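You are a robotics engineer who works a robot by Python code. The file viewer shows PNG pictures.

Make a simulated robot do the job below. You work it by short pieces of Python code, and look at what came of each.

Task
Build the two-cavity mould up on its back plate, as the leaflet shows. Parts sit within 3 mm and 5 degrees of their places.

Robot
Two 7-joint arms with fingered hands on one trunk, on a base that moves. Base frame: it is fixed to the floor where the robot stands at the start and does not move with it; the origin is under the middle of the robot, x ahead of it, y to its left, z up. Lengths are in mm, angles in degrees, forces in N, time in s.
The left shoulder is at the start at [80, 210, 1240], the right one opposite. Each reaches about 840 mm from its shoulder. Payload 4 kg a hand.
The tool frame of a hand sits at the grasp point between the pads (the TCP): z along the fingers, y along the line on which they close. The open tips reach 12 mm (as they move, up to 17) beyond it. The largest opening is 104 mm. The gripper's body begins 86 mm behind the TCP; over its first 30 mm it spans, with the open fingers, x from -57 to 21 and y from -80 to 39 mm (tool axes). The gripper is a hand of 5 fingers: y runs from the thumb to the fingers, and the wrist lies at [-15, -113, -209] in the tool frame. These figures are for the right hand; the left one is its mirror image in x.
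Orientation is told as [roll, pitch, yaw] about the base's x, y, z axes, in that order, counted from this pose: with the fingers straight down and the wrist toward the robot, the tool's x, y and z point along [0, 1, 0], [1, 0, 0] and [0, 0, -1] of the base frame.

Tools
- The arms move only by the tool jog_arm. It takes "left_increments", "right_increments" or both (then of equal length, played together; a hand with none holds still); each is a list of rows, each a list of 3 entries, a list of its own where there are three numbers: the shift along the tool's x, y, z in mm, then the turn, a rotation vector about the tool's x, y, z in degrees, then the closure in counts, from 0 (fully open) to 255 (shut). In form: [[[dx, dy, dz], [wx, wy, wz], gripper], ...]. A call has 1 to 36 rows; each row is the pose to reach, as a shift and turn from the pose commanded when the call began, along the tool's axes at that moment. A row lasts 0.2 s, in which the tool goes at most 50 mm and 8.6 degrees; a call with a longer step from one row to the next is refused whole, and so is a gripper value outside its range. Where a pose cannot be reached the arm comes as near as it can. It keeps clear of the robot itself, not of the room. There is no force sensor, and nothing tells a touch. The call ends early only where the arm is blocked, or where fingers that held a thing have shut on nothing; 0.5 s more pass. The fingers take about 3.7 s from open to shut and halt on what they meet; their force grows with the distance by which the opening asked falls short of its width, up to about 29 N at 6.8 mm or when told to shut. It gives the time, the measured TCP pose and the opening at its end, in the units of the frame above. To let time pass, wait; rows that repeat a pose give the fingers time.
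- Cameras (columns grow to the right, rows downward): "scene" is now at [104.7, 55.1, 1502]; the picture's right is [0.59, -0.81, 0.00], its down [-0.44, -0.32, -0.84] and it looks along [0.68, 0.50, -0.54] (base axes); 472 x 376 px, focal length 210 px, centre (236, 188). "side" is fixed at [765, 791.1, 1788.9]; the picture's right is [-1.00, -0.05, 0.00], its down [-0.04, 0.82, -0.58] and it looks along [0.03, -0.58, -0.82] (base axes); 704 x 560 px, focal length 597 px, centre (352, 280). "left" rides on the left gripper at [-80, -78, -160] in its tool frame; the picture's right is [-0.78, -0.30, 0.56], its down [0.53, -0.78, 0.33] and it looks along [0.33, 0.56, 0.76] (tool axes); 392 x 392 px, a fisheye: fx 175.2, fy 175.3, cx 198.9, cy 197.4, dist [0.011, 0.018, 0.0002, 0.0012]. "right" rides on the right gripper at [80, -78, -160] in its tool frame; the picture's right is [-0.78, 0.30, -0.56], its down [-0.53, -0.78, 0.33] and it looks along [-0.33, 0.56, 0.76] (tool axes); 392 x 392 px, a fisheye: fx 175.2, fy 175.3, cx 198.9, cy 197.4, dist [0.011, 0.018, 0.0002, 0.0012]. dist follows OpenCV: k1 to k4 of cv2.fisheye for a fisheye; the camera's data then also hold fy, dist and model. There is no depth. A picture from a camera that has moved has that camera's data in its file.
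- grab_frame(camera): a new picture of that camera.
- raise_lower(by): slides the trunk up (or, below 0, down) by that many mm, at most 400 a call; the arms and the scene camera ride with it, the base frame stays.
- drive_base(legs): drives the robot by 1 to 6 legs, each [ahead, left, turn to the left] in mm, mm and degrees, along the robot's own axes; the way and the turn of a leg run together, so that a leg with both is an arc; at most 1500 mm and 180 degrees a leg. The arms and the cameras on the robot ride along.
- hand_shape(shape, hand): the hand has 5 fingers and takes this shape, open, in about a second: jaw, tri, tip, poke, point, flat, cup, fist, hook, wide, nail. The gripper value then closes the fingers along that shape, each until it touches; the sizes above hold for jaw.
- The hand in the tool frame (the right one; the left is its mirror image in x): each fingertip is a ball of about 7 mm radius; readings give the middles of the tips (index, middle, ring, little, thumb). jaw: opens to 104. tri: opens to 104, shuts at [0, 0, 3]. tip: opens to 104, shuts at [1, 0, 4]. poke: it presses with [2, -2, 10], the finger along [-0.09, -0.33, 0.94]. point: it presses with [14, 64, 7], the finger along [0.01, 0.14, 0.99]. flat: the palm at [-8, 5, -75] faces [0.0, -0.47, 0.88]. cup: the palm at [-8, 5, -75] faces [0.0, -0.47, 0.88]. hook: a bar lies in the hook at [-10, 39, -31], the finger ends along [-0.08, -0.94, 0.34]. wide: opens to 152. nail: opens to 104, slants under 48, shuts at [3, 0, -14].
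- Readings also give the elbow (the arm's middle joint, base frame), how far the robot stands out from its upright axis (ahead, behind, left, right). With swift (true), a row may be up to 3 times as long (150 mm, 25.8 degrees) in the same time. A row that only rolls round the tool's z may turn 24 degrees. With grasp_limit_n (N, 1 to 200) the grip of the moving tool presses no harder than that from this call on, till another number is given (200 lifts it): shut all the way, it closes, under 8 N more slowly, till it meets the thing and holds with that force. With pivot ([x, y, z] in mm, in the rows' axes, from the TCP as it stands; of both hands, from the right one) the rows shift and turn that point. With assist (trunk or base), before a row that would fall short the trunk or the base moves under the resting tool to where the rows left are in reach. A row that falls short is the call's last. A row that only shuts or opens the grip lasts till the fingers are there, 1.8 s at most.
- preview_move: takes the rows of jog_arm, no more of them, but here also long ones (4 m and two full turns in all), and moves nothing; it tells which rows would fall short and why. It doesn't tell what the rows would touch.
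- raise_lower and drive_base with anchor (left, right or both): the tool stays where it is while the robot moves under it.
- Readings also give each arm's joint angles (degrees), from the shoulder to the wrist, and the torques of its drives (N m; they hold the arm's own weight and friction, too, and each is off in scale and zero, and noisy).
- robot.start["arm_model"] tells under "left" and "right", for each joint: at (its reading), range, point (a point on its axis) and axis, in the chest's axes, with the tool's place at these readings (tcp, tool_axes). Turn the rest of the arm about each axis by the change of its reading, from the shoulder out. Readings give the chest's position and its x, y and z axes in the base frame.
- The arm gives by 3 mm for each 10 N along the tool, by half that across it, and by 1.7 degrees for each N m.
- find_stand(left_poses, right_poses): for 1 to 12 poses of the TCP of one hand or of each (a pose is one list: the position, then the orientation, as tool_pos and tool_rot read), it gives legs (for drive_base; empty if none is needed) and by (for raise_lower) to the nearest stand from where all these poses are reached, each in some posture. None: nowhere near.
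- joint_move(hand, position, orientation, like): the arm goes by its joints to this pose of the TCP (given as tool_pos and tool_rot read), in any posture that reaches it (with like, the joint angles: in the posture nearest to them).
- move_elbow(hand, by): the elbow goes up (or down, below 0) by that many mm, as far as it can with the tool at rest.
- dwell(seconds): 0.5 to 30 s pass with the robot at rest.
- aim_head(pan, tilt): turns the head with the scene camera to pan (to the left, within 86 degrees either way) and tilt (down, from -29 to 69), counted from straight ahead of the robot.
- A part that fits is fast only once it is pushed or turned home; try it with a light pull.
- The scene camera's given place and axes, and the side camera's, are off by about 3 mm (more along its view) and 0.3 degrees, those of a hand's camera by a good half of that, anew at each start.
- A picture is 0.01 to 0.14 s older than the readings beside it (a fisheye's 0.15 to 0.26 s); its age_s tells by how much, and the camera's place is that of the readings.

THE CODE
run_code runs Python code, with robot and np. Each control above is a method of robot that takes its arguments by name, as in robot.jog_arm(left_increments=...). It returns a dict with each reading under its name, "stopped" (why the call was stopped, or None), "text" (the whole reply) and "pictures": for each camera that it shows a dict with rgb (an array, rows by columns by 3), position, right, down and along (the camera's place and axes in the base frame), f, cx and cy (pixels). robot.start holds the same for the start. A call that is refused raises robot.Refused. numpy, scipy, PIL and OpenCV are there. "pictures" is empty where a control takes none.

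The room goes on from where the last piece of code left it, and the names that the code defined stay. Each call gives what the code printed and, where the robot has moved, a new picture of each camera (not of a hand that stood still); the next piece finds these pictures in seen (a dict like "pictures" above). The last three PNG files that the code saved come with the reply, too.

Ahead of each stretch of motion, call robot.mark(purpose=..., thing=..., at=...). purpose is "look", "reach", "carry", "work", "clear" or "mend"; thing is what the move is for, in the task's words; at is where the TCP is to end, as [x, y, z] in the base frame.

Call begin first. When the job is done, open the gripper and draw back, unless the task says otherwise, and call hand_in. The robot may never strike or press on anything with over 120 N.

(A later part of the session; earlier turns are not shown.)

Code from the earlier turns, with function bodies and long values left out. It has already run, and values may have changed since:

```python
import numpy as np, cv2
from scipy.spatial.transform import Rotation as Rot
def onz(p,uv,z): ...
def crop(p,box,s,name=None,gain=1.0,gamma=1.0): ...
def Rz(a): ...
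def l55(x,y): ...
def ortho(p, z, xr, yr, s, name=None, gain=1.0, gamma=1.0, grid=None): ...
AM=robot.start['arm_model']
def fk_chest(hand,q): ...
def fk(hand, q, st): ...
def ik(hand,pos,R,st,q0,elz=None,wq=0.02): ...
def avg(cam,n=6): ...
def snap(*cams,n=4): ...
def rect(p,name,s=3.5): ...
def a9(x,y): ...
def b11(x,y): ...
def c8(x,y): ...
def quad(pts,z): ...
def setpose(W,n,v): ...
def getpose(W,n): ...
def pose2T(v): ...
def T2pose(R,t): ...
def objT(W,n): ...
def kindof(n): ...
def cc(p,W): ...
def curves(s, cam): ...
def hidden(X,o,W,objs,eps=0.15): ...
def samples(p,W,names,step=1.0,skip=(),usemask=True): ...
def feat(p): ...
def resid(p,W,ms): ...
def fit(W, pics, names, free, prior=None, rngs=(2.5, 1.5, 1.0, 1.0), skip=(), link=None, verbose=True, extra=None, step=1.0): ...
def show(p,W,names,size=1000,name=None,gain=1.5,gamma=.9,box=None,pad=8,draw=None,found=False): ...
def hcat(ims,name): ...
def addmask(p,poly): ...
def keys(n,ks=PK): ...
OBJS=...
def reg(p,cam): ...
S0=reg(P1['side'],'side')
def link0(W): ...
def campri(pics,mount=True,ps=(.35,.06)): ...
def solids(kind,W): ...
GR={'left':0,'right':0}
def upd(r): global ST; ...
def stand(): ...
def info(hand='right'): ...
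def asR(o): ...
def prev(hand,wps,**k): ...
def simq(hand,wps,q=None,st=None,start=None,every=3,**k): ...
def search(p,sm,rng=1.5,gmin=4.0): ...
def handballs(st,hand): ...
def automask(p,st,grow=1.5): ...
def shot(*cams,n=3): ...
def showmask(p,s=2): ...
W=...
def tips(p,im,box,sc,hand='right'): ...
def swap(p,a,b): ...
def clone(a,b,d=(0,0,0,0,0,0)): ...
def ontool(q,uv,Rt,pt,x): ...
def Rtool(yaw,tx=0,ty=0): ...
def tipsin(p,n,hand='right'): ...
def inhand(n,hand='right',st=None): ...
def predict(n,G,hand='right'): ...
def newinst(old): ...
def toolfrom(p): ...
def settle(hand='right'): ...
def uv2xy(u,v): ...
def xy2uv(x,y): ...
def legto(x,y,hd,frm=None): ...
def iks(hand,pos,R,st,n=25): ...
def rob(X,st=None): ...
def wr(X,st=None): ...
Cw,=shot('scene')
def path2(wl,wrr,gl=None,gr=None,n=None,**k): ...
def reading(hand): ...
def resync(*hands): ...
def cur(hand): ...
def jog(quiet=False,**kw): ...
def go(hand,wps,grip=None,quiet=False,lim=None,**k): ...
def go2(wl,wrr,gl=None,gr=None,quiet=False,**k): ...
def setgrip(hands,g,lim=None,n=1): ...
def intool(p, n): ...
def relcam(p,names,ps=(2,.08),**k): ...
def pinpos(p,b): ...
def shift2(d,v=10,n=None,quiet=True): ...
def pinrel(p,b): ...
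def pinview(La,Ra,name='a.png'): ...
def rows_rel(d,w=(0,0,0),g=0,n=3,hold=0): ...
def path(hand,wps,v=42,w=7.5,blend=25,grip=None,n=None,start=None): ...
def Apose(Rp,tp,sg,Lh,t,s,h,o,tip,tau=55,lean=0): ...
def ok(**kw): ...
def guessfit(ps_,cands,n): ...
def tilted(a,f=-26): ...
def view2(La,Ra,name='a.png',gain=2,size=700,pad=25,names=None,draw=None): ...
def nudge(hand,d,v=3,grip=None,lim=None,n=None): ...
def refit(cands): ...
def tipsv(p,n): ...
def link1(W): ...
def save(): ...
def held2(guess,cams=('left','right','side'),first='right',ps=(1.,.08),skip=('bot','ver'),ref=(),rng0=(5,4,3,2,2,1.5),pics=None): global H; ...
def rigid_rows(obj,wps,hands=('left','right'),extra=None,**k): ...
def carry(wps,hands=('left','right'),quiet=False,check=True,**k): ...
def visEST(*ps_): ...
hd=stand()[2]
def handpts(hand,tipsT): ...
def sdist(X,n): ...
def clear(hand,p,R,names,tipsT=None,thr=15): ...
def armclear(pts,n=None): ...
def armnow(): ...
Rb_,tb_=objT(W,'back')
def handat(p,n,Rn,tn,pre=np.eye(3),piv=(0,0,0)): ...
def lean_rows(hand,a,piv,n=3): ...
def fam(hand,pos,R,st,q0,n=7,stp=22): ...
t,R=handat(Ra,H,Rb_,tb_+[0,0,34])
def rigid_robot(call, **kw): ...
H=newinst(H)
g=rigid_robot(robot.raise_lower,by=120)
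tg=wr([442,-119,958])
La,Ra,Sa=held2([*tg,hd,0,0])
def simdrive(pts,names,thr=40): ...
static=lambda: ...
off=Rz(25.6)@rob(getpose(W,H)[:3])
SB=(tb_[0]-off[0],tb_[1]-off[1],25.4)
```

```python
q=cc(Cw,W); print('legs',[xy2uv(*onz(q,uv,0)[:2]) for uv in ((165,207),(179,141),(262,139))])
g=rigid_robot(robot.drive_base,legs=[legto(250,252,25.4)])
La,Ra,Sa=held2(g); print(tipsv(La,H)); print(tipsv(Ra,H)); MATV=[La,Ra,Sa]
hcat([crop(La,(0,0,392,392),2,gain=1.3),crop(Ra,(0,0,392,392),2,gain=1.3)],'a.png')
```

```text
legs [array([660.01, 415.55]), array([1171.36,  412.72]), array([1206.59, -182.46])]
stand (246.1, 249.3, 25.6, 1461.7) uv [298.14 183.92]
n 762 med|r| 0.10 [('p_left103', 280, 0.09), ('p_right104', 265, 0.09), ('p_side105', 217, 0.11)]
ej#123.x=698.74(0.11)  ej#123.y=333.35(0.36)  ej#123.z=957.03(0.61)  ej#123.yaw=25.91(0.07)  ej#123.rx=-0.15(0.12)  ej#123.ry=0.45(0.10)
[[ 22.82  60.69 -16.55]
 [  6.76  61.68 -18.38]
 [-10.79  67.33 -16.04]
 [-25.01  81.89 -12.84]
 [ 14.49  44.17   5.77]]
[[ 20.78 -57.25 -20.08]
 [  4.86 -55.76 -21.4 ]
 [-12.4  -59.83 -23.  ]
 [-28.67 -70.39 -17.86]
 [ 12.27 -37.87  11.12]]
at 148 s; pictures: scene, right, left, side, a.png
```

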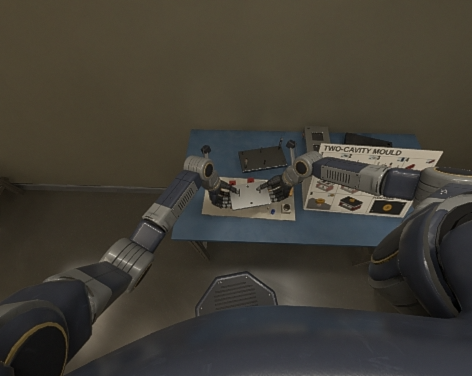

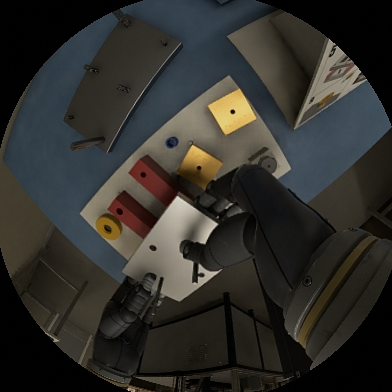

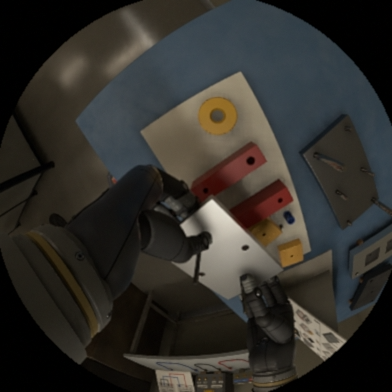

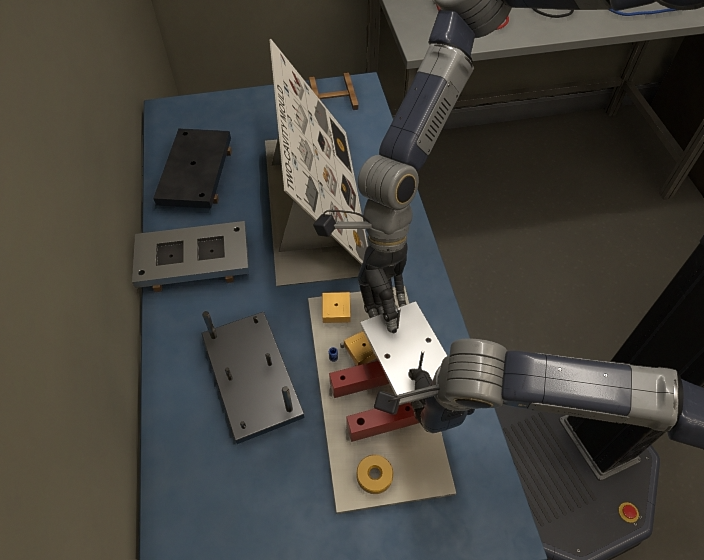

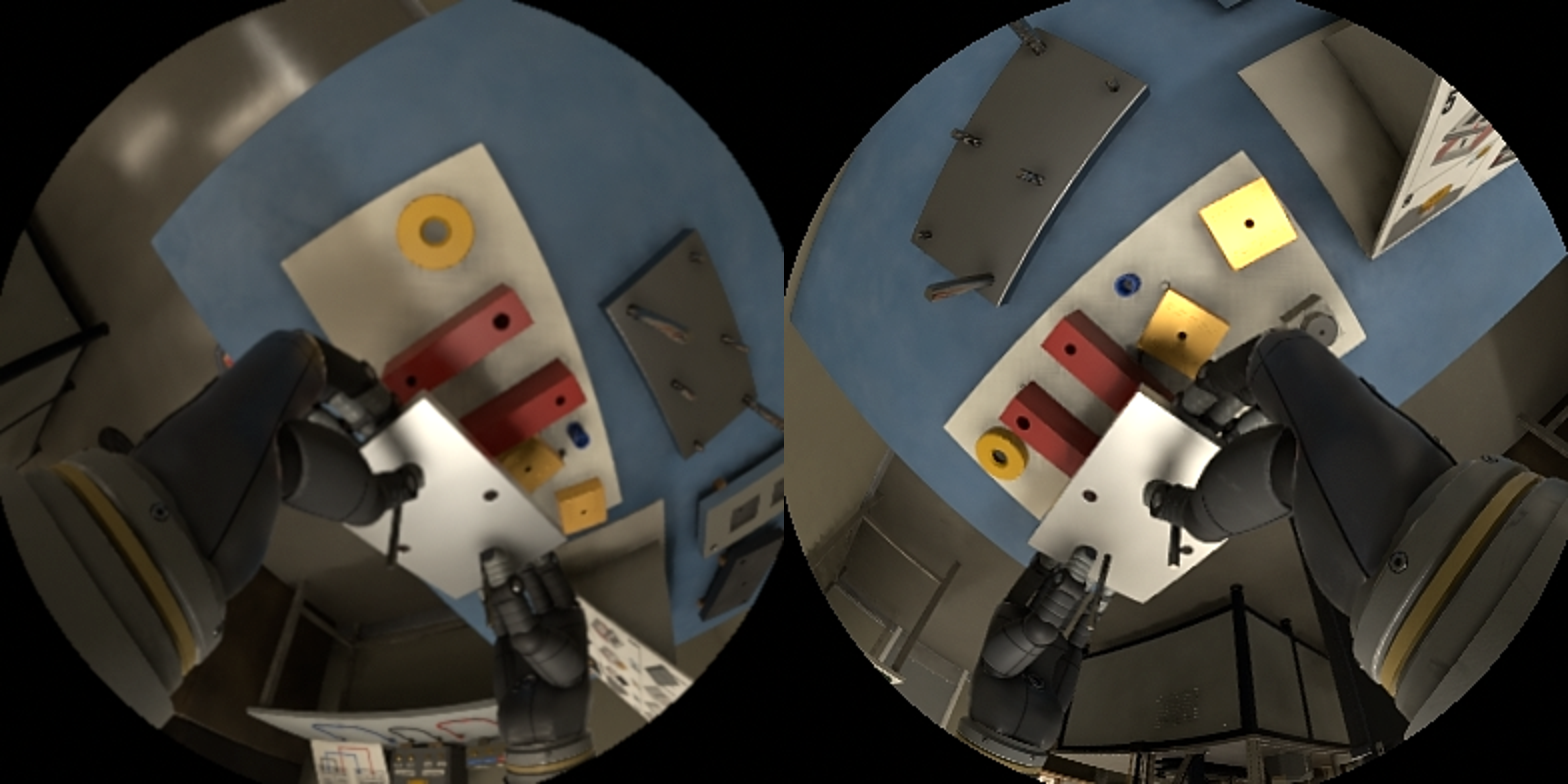

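```python
SB=(517,238,25.6); simdrive([SB],static())
g=rigid_robot(robot.drive_base,legs=[legto(*SB)])
REF=['back','mat','riser#A0','riser#B0','cav#0']
La,Ra,Sa=held2(g,ref=REF); print(tipsv(La,H)); print(tipsv(Ra,H))
def relto(n,b='back'):
    R,t=objT(W,n); Rb2,tb2=objT(W,b); return T2pose(Rb2.T@R,Rb2.T@(t-tb2))
print(relto(H)); view2(La,Ra,gain=1.5,names=[H,'back'],pad=10); armnow()
```

```text
{'left arm': 305, 'right arm': 40, 'right leaf#1[0]-wrist': 38.0, 'right leaf#1[0]-flange': 31.6, 'left back[4]-index': 17.4, 'left back[4]-middle': 16.3, 'left back[4]-ring': 20.0, 'left back[4]-little': 22.0, 'right back[1]-index': 25.8}
stand (517.6, 241.8, 25.8, 1461.9) uv [560.14 112.33]
n 2857 med|r| 0.12 [('p_left106', 776, 0.12), ('p_right107', 1382, 0.11), ('p_side108', 699, 0.14)]
ej#124.x=967.11(0.13)  ej#124.y=323.39(0.14)  ej#124.z=955.79(0.17)  ej#124.yaw=25.91(0.07)  ej#124.rx=0.28(0.10)  ej#124.ry=0.37(0.11)
[[ 22.61  61.47 -17.39]
 [  6.06  62.76 -18.22]
 [ -9.48  68.33 -15.54]
 [-24.83  81.91 -12.3 ]
 [ 15.41  45.66   6.81]]
[[ 20.16 -57.   -20.71]
 [  4.9  -55.59 -21.72]
 [-12.34 -59.76 -23.29]
 [-28.13 -70.95 -19.94]
 [ 12.22 -37.44  10.66]]
[ -1.42  -4.47 117.5    0.31   0.28   0.37]
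left arm-leaflet 310; right arm-leaflet 85;
at 159 s; pictures: scene, right, left, side, a.png
```

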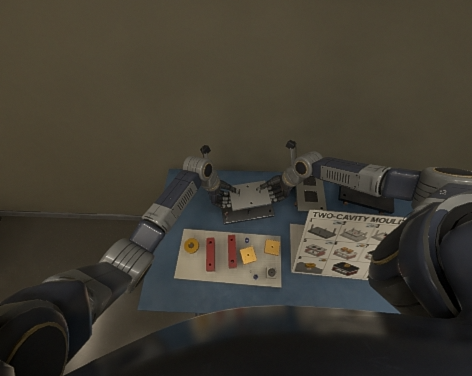

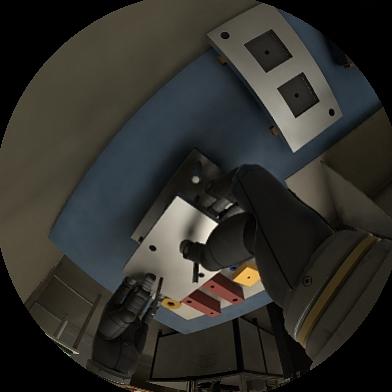

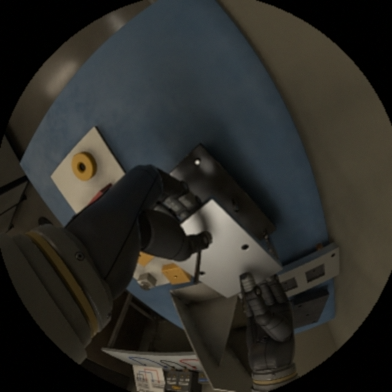

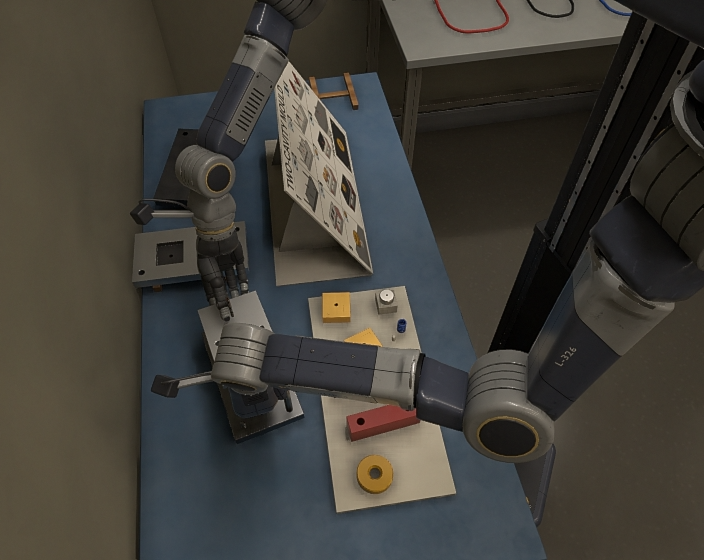

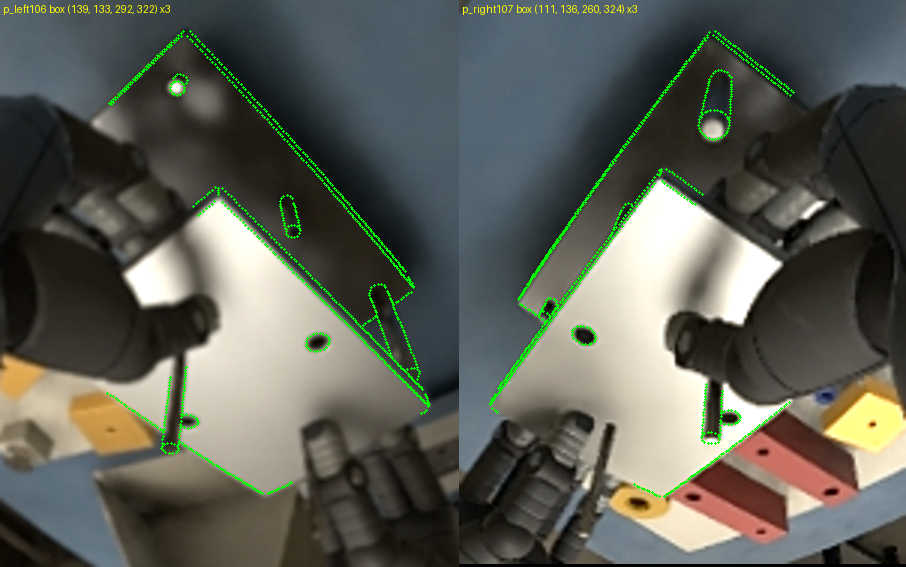

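```python
def above(z,a=0,b=0,base='back'):
    R,t=objT(W,base); return (t+R@[a,b,z],R)
visEST(La,Ra)
for z in (100,80,60,34):
    print(z,[clear(p['cam'],*handat(p,H,Rb_,tb_+[0,0,z]),['back'],thr=7) for p in (La,Ra)])
carry([above(110),above(80)],v=10,blend=6); armnow()
La,Ra,Sa=held2(T2pose(*above(80)[::-1]),ref=REF); print(relto(H)); visEST(La,Ra)
assert np.abs(relto(H)[:2]).max()<3
carry([above(52)],v=10); armnow()
La,Ra,Sa=held2(T2pose(*above(52)[::-1]),ref=REF); print(relto(H)); print(tipsv(La,H)); print(tipsv(Ra,H))
view2(La,Ra,gain=1.8,names=[H,'back'],pad=6,size=900)
```

```text
100 [[], []]
80 [['back[4]-little 3.3'], ['back[1]-index 5.0']]
60 [['back[4]-little 3.3'], ['back[1]-index 5.0']]
34 [['back[4]-little 3.3'], ['back[0]-ring 4.7', 'back[1]-index 5.0', 'back[5]-little 3.7']]
left t 161.0 at [956.5  385.   916.76] [ -1.59  54.41 108.43] off [-1.    0.81 -0.43] [-0.11 -0.18 -0.07] w 16.4
   q [-3.2, 28.1, -38.7, 51.9, 34.0, -66.8, 112.1] tau [-0.19, 10.08, 0.88, 7.71, 0.43, 0.29, 0.02] el [609.9, 521.8, 1191.2] 
   tips [[-6.1, 16.3, 4.1], [10.7, 17.1, 3.9], [27.0, 18.2, 0.1], [43.7, 22.2, -12.5], [-0.1, -12.8, 2.6]]
right t 161.0 at [999.53 288.87 916.73] [ 12.4   55.69 -55.66] off [-0.75  0.21  2.09] [ 0.1   0.04 -0.14] w 20.7
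   q [55.0, 53.7, -118.9, 67.9, 79.6, -39.2, 109.6] tau [-0.59, 8.76, 3.16, 2.81, 0.18, 0.66, -0.01] el [886.2, -51.5, 1291.4] 
   tips [[6.4, 19.1, 4.5], [-10.6, 17.2, 4.7], [-27.8, 19.3, 0.6], [-42.8, 21.4, -11.9], [0.2, -19.0, 2.5]]
left arm-leaflet 309; right arm-leaflet 59; 
n 2764 med|r| 0.11 [('p_left109', 726, 0.09), ('p_right110', 1427, 0.11), ('p_side111', 611, 0.12)]
ej#125.x=966.31(0.10)  ej#125.y=327.84(0.12)  ej#125.z=918.36(0.16)  ej#125.yaw=25.59(0.07)  ej#125.rx=0.06(0.11)  ej#125.ry=-0.54(0.10)
[-0.22 -0.11 80.07 -0.02  0.06 -0.54]
left t 162.3 at [956.68 384.17 888.24] [ -0.74  54.51 109.11] off [-0.98  0.02 -0.38] [-0.03 -0.13 -0.08] w 16.4
   q [-5.9, 29.5, -37.8, 44.1, 36.3, -61.6, 109.4] tau [-0.52, 10.88, 0.73, 6.95, 0.63, 0.38, -0.06] el [615.5, 522.0, 1190.6] 
   tips [[-6.1, 16.3, 4.1], [10.7, 17.1, 3.9], [27.7, 18.0, -0.1], [43.7, 22.2, -12.5], [-0.1, -12.8, 2.6]]
right t 162.3 at [1000.4   287.8   887.58] [ 11.22  55.52 -56.66] off [-0.13 -0.89  0.63] [-0.16  0.02 -0.13] w 20.5
   q [52.0, 50.7, -118.3, 61.0, 82.4, -37.6, 105.1] tau [-0.68, 9.6, 2.89, 2.81, 0.28, 0.59, 0.04] el [885.2, -36.8, 1277.3] 
   tips [[5.9, 17.9, 4.5], [-10.6, 17.2, 4.7], [-27.8, 19.3, 0.6], [-41.7, 21.4, -11.3], [0.2, -19.0, 2.5]]
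left arm-leaflet 308; right arm-leaflet 45; 
n 2741 med|r| 0.10 [('p_left112', 752, 0.09), ('p_right113', 1369, 0.09), ('p_side114', 620, 0.14)]
ej#126.x=966.16(0.10)  ej#126.y=327.28(0.13)  ej#126.z=890.34(0.16)  ej#126.yaw=25.85(0.07)  ej#126.rx=0.02(0.11)  ej#126.ry=-0.18(0.10)
[-0.59 -0.55 52.05  0.24  0.02 -0.18]
[[ 23.05  59.91 -17.21]
 [  6.42  62.37 -17.8 ]
 [-10.07  67.99 -16.26]
 [-24.62  82.2  -12.51]
 [ 15.29  44.98   7.32]]
[[ 21.41 -57.32 -20.41]
 [  4.98 -56.26 -21.71]
 [-12.31 -60.31 -23.01]
 [-26.98 -70.92 -19.62]
 [ 12.92 -38.11  10.53]]
at 162 s; pictures: scene, right, left, side, a.png
```

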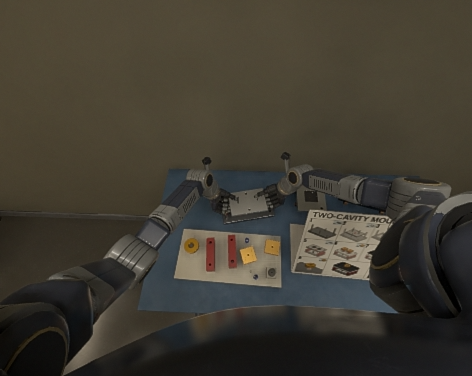

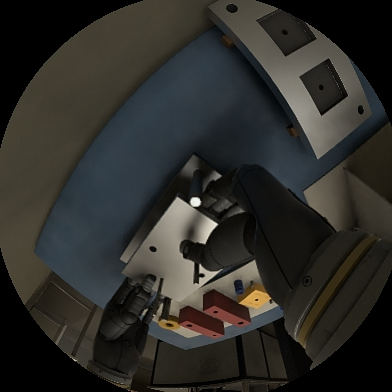

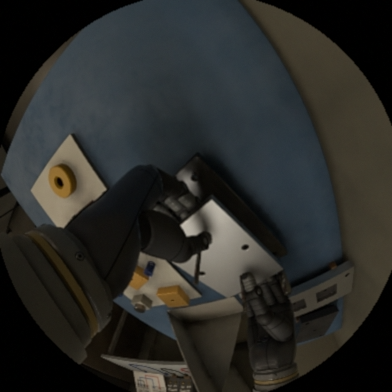

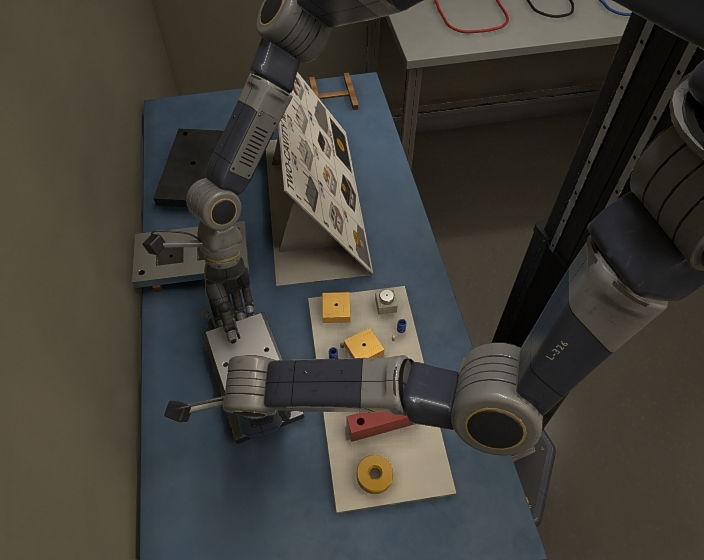

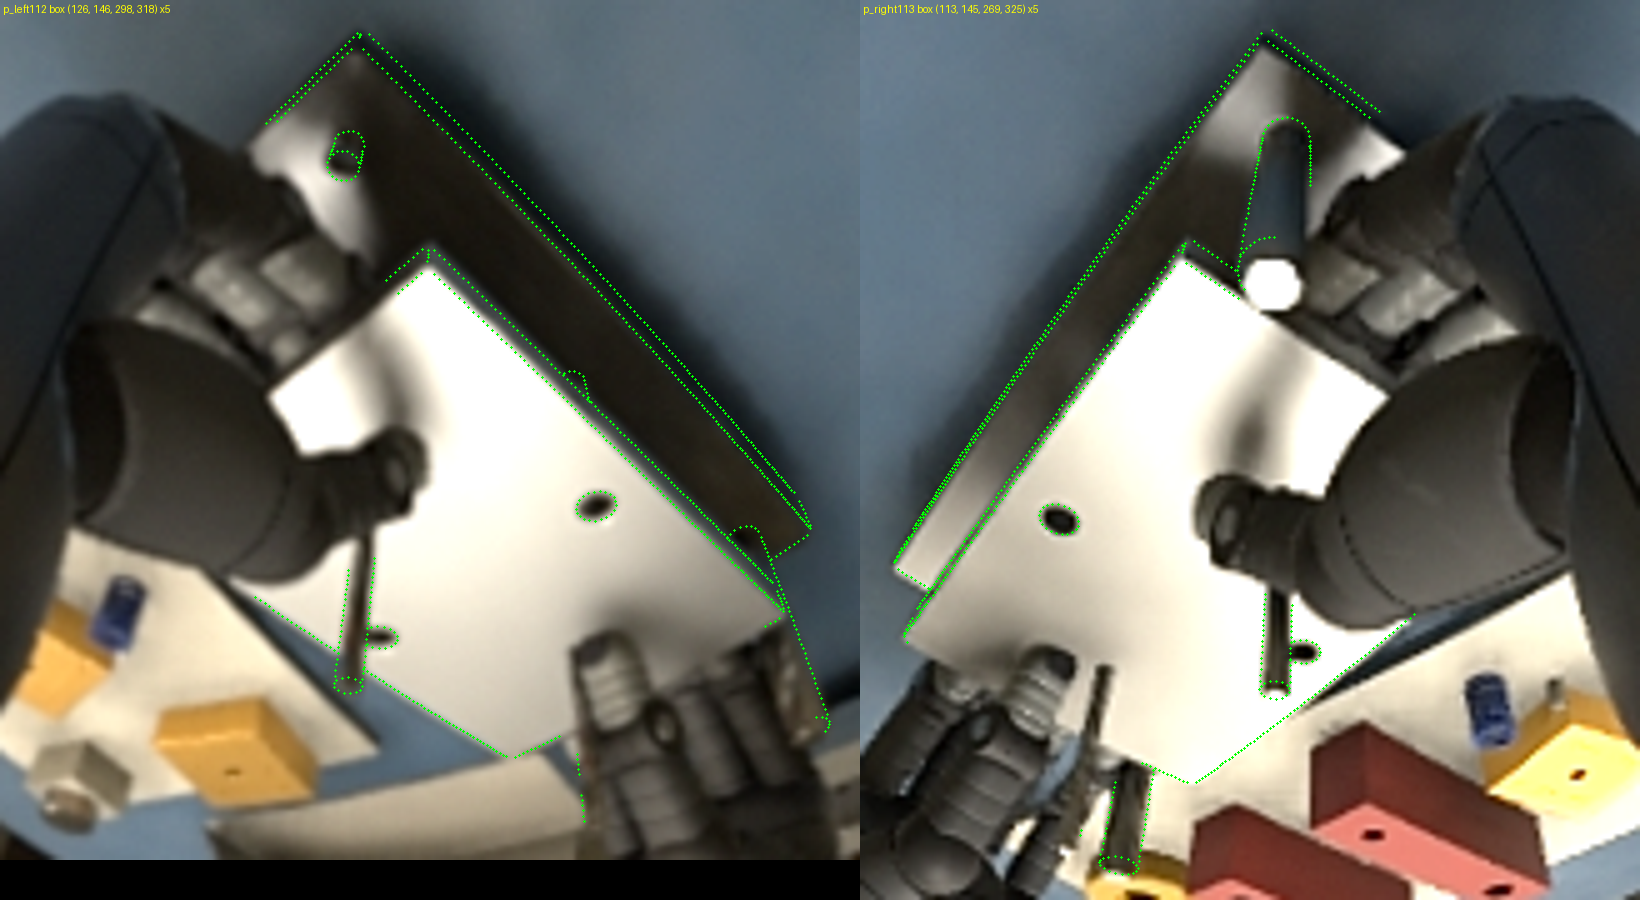

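```python
visEST(La,Ra)
carry([above(50),above(36)],v=3.5,blend=2); armnow()
La,Ra,Sa=held2(T2pose(*above(36)[::-1]),ref=REF); print(relto(H)); print(tipsv(La,H)); print(tipsv(Ra,H))
view2(La,Ra,gain=1.8,names=[H,'back'],pad=6,size=900)
```

```text
left t 164.8 at [957.61 386.06 872.51] [ -0.76  54.62 109.07] off [ 0.03  1.86 -0.19] [-0.03 -0.28  0.17] w 14.5
   q [-7.8, 30.6, -37.1, 38.8, 38.0, -58.2, 107.4] tau [-0.07, 10.52, 0.67, 7.45, 0.5, 0.47, 0.03] el [623.1, 515.4, 1194.2] 
   tips [[-5.7, 17.4, 4.7], [11.4, 18.3, 4.3], [27.7, 18.0, -0.1], [43.7, 22.2, -12.5], [-0.1, -11.2, 3.5]]
right t 164.8 at [998.46 288.81 872.16] [ 11.14  55.49 -56.66] off [-2.47  0.62  1.65] [-0.06 -0.12  0.24] w 21.9
   q [50.6, 48.4, -117.0, 57.1, 83.1, -36.8, 102.1] tau [-0.25, 9.25, 2.36, 2.17, 0.17, 0.01, 0.01] el [879.9, -29.0, 1268.4] 
   tips [[6.6, 18.8, 4.0], [-10.6, 17.2, 4.7], [-27.8, 19.3, 0.6], [-41.7, 21.4, -11.3], [0.2, -19.0, 2.5]]
left arm-leaflet 308; right arm-leaflet 36; 
n 2616 med|r| 0.09 [('p_left115', 674, 0.08), ('p_right116', 1300, 0.09), ('p_side117', 642, 0.12)]
ej#127.x=966.31(0.11)  ej#127.y=328.89(0.14)  ej#127.z=873.97(0.16)  ej#127.yaw=25.36(0.07)  ej#127.rx=-0.37(0.10)  ej#127.ry=0.50(0.10)
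[ 0.24  0.83 35.68 -0.24 -0.37  0.5 ]
[[ 23.16  60.42 -17.79]
 [  6.24  62.98 -18.52]
 [ -9.68  67.98 -15.91]
 [-24.4   82.03 -12.25]
 [ 15.68  45.28   5.99]]
[[ 22.   -57.81 -19.99]
 [  4.84 -55.96 -21.07]
 [-12.4  -60.16 -22.57]
 [-27.01 -70.91 -19.38]
 [ 12.29 -37.88  11.32]]
at 166 s; pictures: scene, right, left, side, a.png
```

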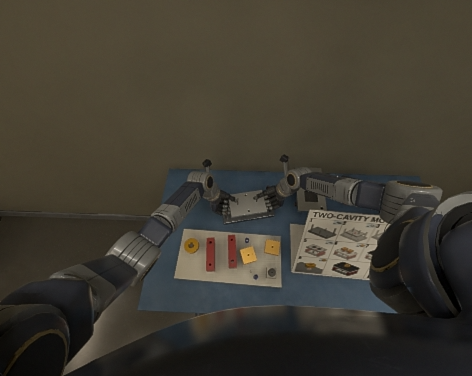

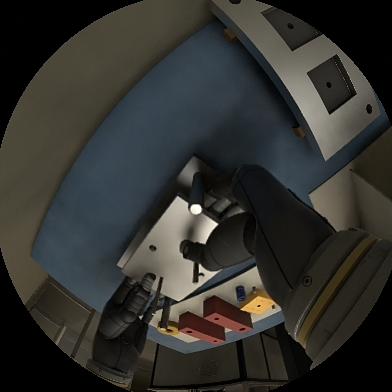

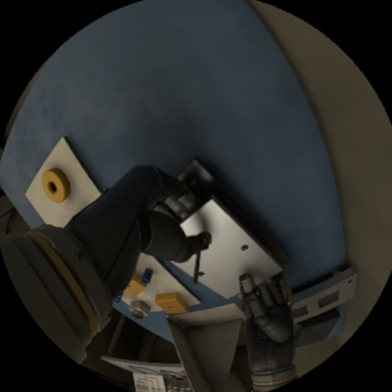

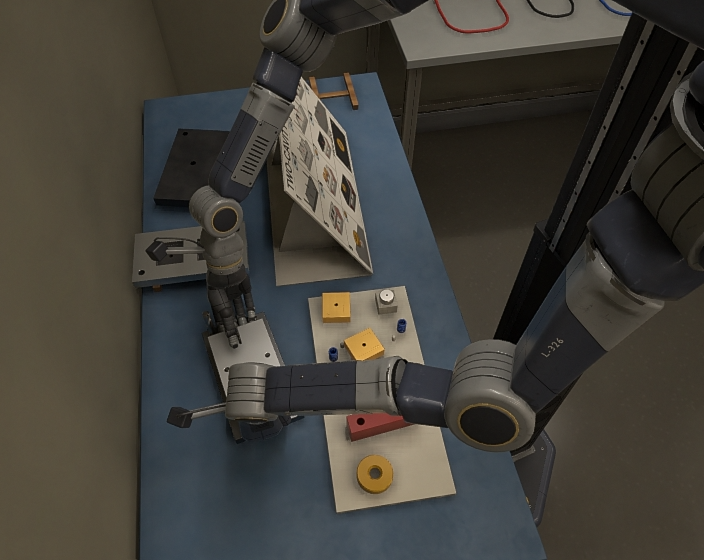

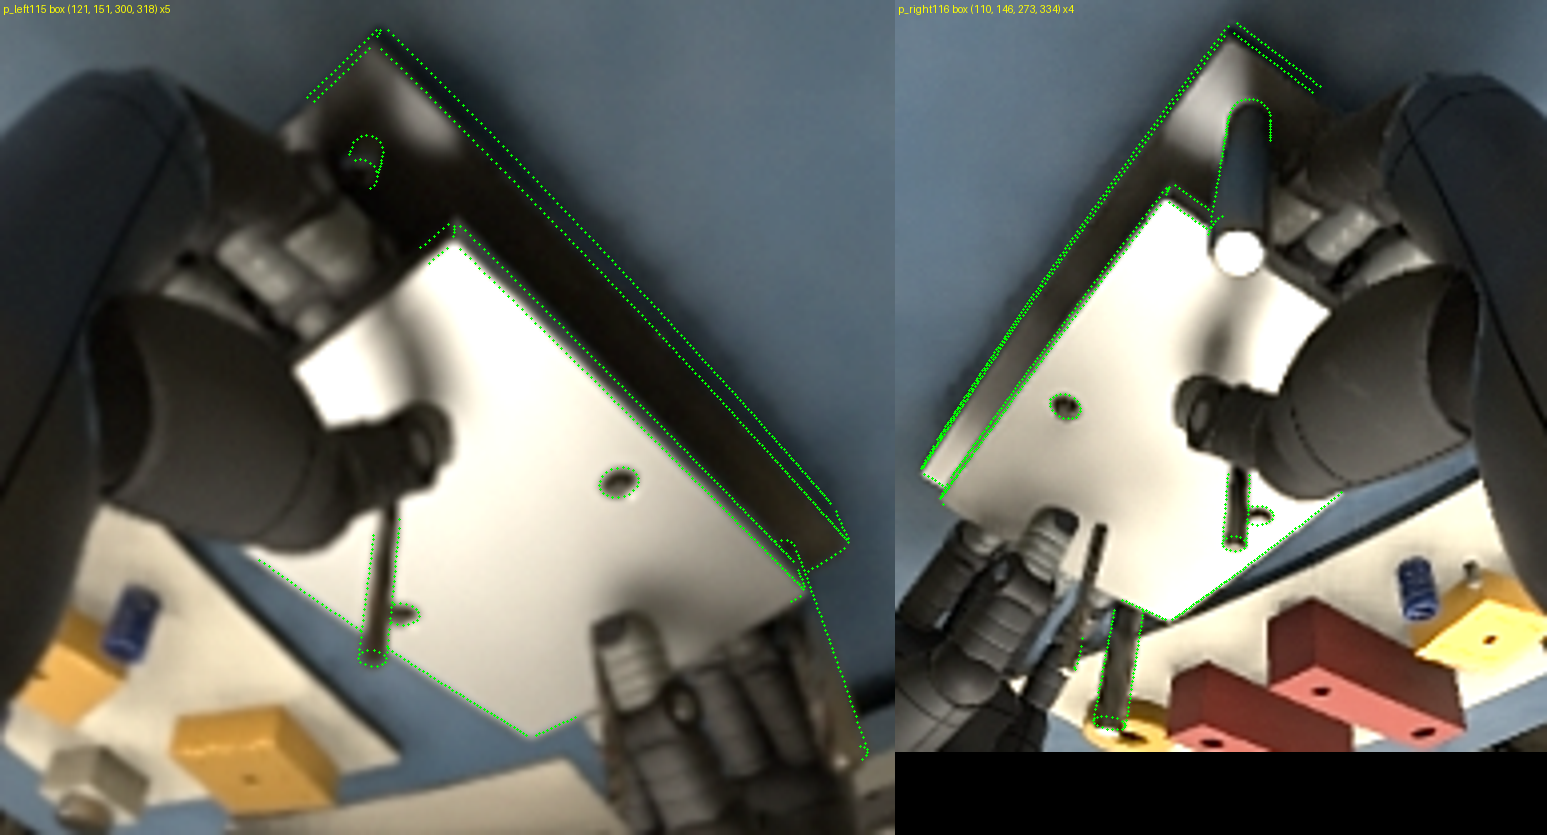

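```python
visEST(La,Ra); bdir=Rb_[:,1]; adir=Rb_[:,0]; Z=np.array([0,0,1.])
pl,Rl=cur('left'); pr_,Rr_=cur('right')
robot.mark(purpose="clear",thing="ejector plate",at=(pr_-bdir*27+Z*110).tolist())
go2([(pl-Z*2.5,Rl),(pl-Z*4+bdir*21+adir*2,Rl)],[(pr_-Z*4,Rr_),(pr_-Z*4-bdir*27-adir*1,Rr_)],gl=188,v=4,blend=3)
La,Ra,Sa=held2(T2pose(*above(11.3)[::-1]),ref=REF); print(relto(H)); print(tipsv(La,H)); print(tipsv(Ra,H)); armnow()
view2(La,Ra,gain=1.8,names=[H,'back'],pad=6,size=900)
```

```text
left t 168.0 at [950.38 405.1  871.41] [ -0.74  54.4  109.18] off [-0.27 -0.07  2.95] [ 0.19 -0.09  0.2 ] w 27.9
   q [-4.9, 29.9, -36.6, 39.5, 37.4, -59.2, 104.7] tau [1.23, 8.01, 0.03, 3.63, -0.71, -0.06, 0.02] el [620.2, 521.2, 1192.3] 
   tips [[-6.5, 20.5, 3.8], [10.7, 18.8, 2.9], [26.4, 22.3, -0.2], [41.6, 24.4, -11.8], [-0.5, -22.1, 2.4]]
right t 168.0 at [1008.23  265.35  871.22] [ 11.23  55.47 -56.59] off [-2.69  1.14  4.07] [-0.02 -0.12  0.13] w 20.6
   q [53.5, 48.0, -115.8, 55.3, 85.4, -38.5, 95.8] tau [0.21, 8.08, 0.54, -0.37, -0.41, -0.65, 0.0] el [872.4, -37.7, 1268.5] 
   tips [[6.6, 18.0, 4.7], [-11.1, 17.1, 3.0], [-27.8, 19.3, 0.6], [-43.1, 21.4, -11.6], [0.2, -19.0, 2.5]]
n 3354 med|r| 0.11 [('p_left118', 805, 0.1), ('p_right119', 1717, 0.11), ('p_side120', 832, 0.12)]
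ej#128.x=965.85(0.08)  ej#128.y=328.81(0.11)  ej#128.z=851.80(0.15)  ej#128.yaw=25.58(0.07)  ej#128.rx=0.08(0.10)  ej#128.ry=0.03(0.11)
[-0.21  0.96 13.51 -0.03  0.08  0.03]
[[ 27.35  82.2    0.49]
 [ 10.21  83.7    2.28]
 [ -4.94  89.84   1.15]
 [-19.   101.98   6.12]
 [ 18.73  59.22  35.84]]
[[ 19.82 -81.16   1.38]
 [  2.02 -81.62   1.09]
 [-14.6  -84.42  -1.25]
 [-30.65 -95.31   2.1 ]
 [ 10.37 -62.03  32.35]]
left arm-leaflet 327; right arm-leaflet 34;
at 168 s; pictures: scene, right, left, side, a.png
```

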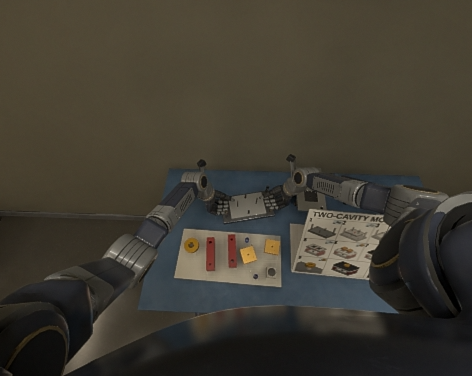

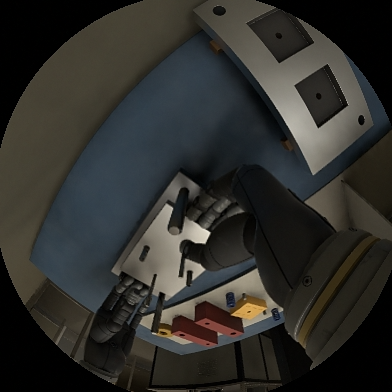

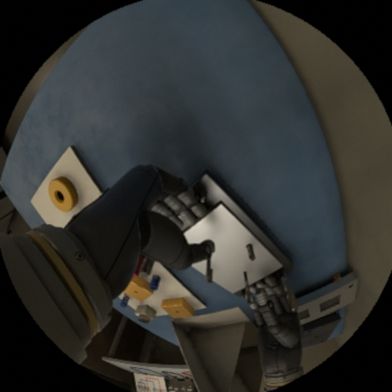

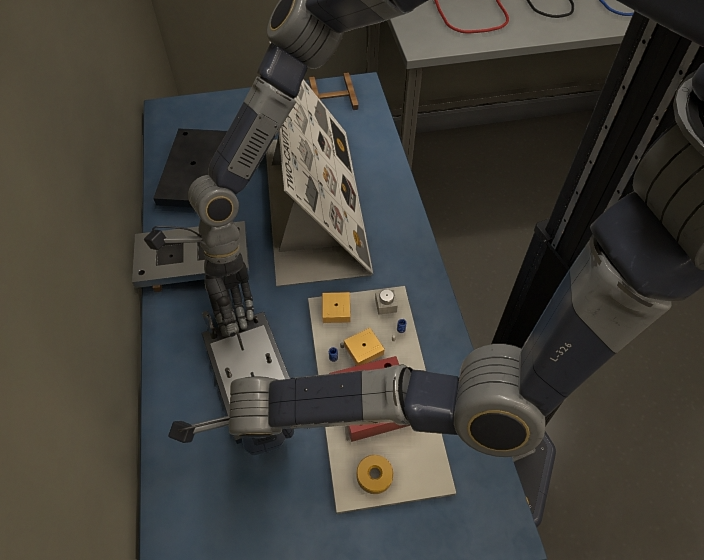

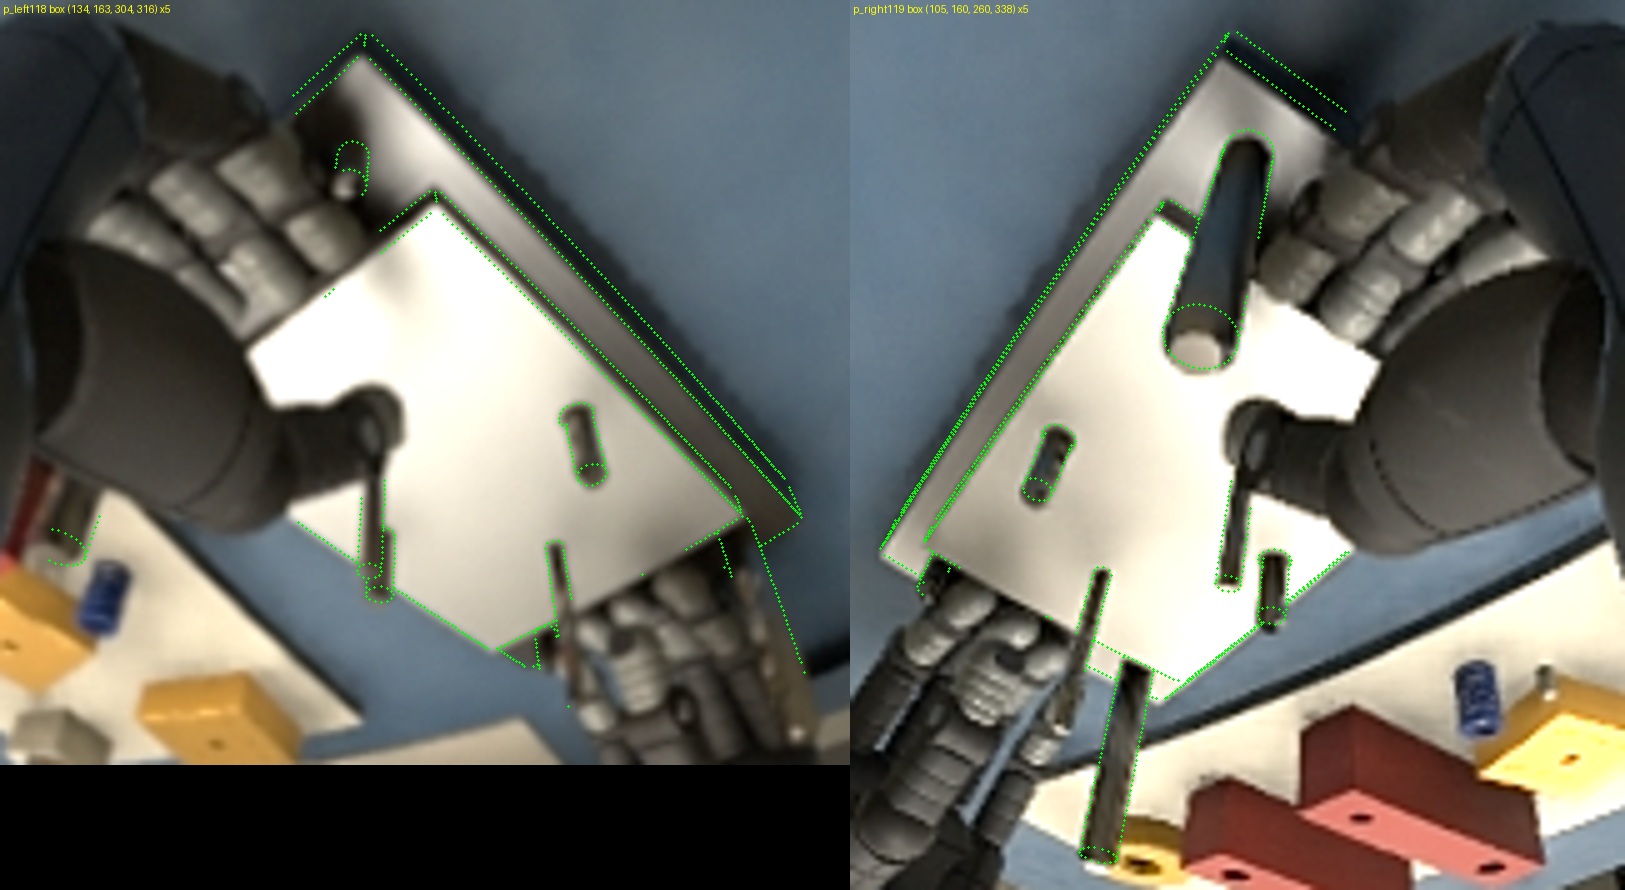

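```python
clone(H,'ej'); OBJS[OBJS.index(H)]='ej'; ASM=[La,Ra,Sa]
for p in ASM: swap(p,H,'ej')
H=None
q=cc(S0,W)
for nm,uv in (('peg#A',b11(333,728)),('peg#B',b11(896,652))): setpose(W,nm,[*onz(q,uv,830)[:2],842]); OBJS.append(nm); print(getpose(W,nm))
resync(); pl,Rl=cur('left'); pr_,Rr_=cur('right')
wl=[(pl+Z*85+bdir*8+adir*3,Rl),(np.array([840,610,1010.]),Rtool(112,52))]
wrr=[(pr_+Z*90-bdir*4,Rr_),(np.array([935,300,1010.]),Rtool(-45,35)),(np.array([835,292,975.]),Rtool(-30))]
kw=path2(wl,wrr,v=32,blend=30); print(robot.preview_move(**kw)['text'][:100])
def simq(hand,wps,q=None,st=None,start=None,every=3,names=None,**k):
    p0,Rc=start or cur(hand); q=ST[hand+'_joint angles'] if q is None else q; rows=path(hand,wps,start=start,**k)
    for i,rw in enumerate(rows):
        p,R=p0+Rc@rw[0],Rc@Rot.from_rotvec(rw[1],degrees=True).as_matrix(); q,e,pts=ik(hand,p,R,st or stand(),q)
        c=clear(hand,p,R,names or static(),thr=12)
        if i%every==0 or i==len(rows)-1 or c: print(i,q.round(0),round(e,1),'el',pts[3].round(0),'wr',pts[5].round(0),'leaf',armclear(pts),c)
    return q
simq('right',wrr,v=32,blend=30); simq('left',wl,v=32,blend=30)
```

```text
[808.37 265.46 842.     0.     0.     0.  ]
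[715.34 246.57 842.     0.     0.     0.  ]
every row is in reach
left fingertips at the last pose, as now bent (base frame): [[841.0, 622.0, 98
0 [  56.   50. -117.   60.   84.  -39.   98.] 0.0 el [ 877.  -46. 1275.] wr [1019.  149. 1095.] leaf 42 ['back[1]-index 8.5']
1 [  59.   54. -118.   67.   83.  -42.  103.] 0.0 el [ 882.  -61. 1293.] wr [1019.  147. 1125.] leaf 61 ['back[1]-index 8.6']
3 [  58.   63. -119.   80.   76.  -47.  116.] 0.0 el [ 901.  -72. 1331.] wr [1007.  170. 1187.] leaf 101 []
6 [  43.   70. -120.   93.   65.  -63.  134.] 0.0 el [ 950.  -11. 1369.] wr [ 947.  261. 1241.] leaf 154 []
9 [  26.   67. -126.  100.   47.  -80.  156.] 0.0 el [ 963.   73. 1355.] wr [ 831.  310. 1224.] leaf 163 []
12 [   6.   59. -128.   95.   42.  -98.  168.] 0.0 el [ 935.  161. 1316.] wr [ 729.  336. 1184.] leaf 164 []
0 [ -3.  28. -37.  45.  36. -63. 107.] 0.0 el [ 614.  527. 1190.] wr [ 899.  499. 1101.] leaf 325 []
3 [  7.  24. -37.  65.  31. -80. 108.] 0.0 el [ 584.  536. 1182.] wr [ 885.  530. 1178.] leaf 366 []
6 [ 21.  20. -34.  75.  27. -89.  97.] 0.0 el [ 550.  536. 1173.] wr [ 841.  605. 1201.] leaf 445 []
9 [ 32.  20. -30.  79.  25. -97.  86.] 0.0 el [ 535.  543. 1173.] wr [ 798.  680. 1224.] leaf 503 []
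10 [ 34.  20. -30.  79.  25. -99.  84.] 0.0 el [ 534.  546. 1173.] wr [ 790.  692. 1228.] leaf 506 []
at 168 s; pictures: scene, side
```

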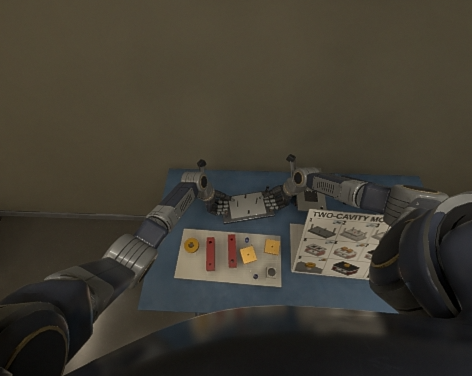

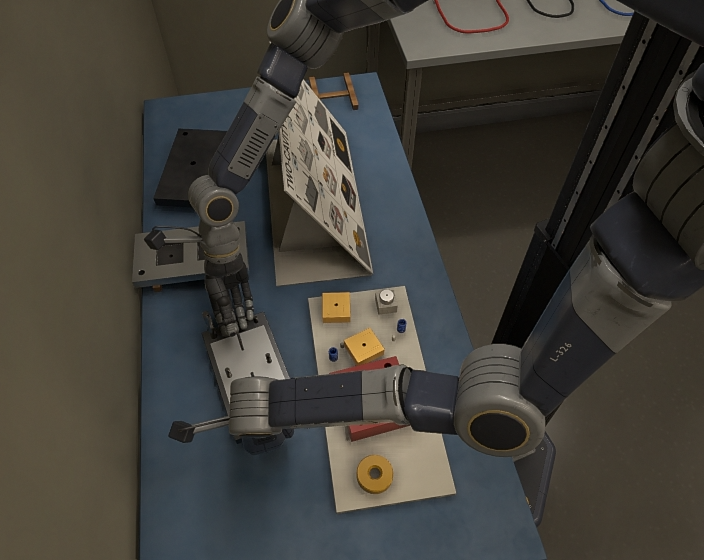

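```python
wrr=[(pr_+Z*90-bdir*4,Rr_),(np.array([935,300,1030.]),Rtool(-45,35))]
go2(wl,wrr,v=32,blend=30)
robot.mark(purpose="reach",thing="spring",at=[822.7,290.6,852])
upd(robot.hand_shape(shape='tri',hand='right')); GR['right']=0
Ra,Sa=shot('right','side'); ASM+=[Ra,Sa]
pp=campri([Ra],mount=False,ps=(1,.1))
fit(W,[Sa],['back'],keys('back',['x','y','yaw']),skip=('bot','ver')) if False else None
Wt=dict(W); fit(Wt,[Sa],['back','ej'],keys('back',['x','y','yaw'])+keys('ej',['x','y','yaw']),skip=('bot','ver')); print(getpose(W,'back'))
fam('right',[822.7,290.6,900],Rtool(-28),stand(),[30,-20,0,80,0,-40,0])
show(Sa,W,['back','ej'],name='a.png',size=1000)
```

```text
left t 171.4 at [ 839.44  611.19 1008.52] [  0.45  51.95 112.06] off [-0.56  1.19 -1.48] [-0.05  0.28 -0.3 ] w 28.1
   q [35.6, 20.8, -31.8, 78.3, 25.8, -98.1, 83.3] tau [1.04, 7.71, 0.42, 6.56, 0.15, 0.02, -0.01] el [532.4, 547.0, 1174.6] 
   tips [[-6.5, 20.5, 3.8], [11.0, 20.7, 3.2], [26.4, 22.3, -0.2], [41.6, 24.4, -11.8], [-0.5, -22.1, 2.4]]
right t 171.4 at [ 937.07  298.99 1027.02] [  0.16  35.08 -45.11] off [ 2.07 -1.01 -2.98] [ 0.15 -0.04 -0.2 ] w 20.1
   q [40.0, 74.5, -119.1, 94.8, 68.4, -64.8, 135.4] tau [-0.84, 9.1, 3.21, 0.77, -0.19, -0.11, 0.02] el [957.0, -1.9, 1390.3] 
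   tips [[6.6, 18.0, 4.7], [-11.0, 18.9, 3.9], [-27.8, 19.3, 0.6], [-42.7, 20.9, -12.1], [0.2, -19.0, 2.5]]
n 962 med|r| 0.13 [('p_side122', 962, 0.13)]
back.x=966.60(0.08)  back.y=327.99(0.10)  back.yaw=25.61(0.06)  ej.x=965.90(0.08)  ej.y=328.86(0.11)  ej.yaw=25.52(0.10)
[966.45 328.04 838.29  25.61   0.     0.  ]
-6 25 0.0 [-55.  -6.  -1.  81. -35. -90. 115.] el [ 674.   38. 1166.] wr [ 715.  331. 1109.] leaf 168
-5 26 0.0 [-39.  -6. -15.  81. -37. -89. 113.] el [ 664.   40. 1166.] wr [ 715.  331. 1109.] leaf 173
-4 27 0.0 [-22.  -7. -29.  81. -39. -88. 112.] el [ 653.   42. 1166.] wr [ 715.  331. 1109.] leaf 178
-3 29 0.0 [ -5.  -9. -43.  81. -42. -86. 109.] el [ 638.   46. 1168.] wr [ 715.  331. 1109.] leaf 186
-2 32 0.0 [ 11. -12. -54.  81. -47. -83. 106.] el [ 614.   54. 1171.] wr [ 715.  331. 1109.] leaf 196
-1 38 0.0 [ 27. -18. -60.  81. -55. -77. 101.] el [ 578.   73. 1180.] wr [ 715.  331. 1109.] leaf 211
0 39 0.0 [ 40. -27. -60.  81. -65. -68.  96.] el [ 537.  106. 1199.] wr [ 715.  331. 1109.] leaf 223
1 29 0.0 [ 51. -37. -57.  81. -76. -58.  92.] el [ 505.  152. 1228.] wr [ 715.  331. 1109.] leaf 226
2 20 0.0 [ 61. -46. -51.  81. -88. -47.  90.] el [ 490.  203. 1261.] wr [ 715.  331. 1109.] leaf 226
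3 13 0.0 [  70.  -53.  -45.   81. -101.  -36.   91.] el [ 493.  251. 1295.] wr [ 715.  331. 1109.] leaf 226
4 7 0.0 [  78.  -59.  -39.   81. -116.  -28.   97.] el [ 508.  290. 1323.] wr [ 715.  331. 1109.] leaf 226
5 3 0.0 [  84.  -63.  -34.   81. -132.  -22.  106.] el [ 527.  317. 1343.] wr [ 715.  331. 1109.] leaf 226
6 0 0.0 [  89.  -66.  -30.   81. -148.  -19.  116.] el [ 544.  334. 1356.] wr [ 715.  331. 1109.] leaf 226
at 172 s; pictures: scene, right, left, side, a.png
```

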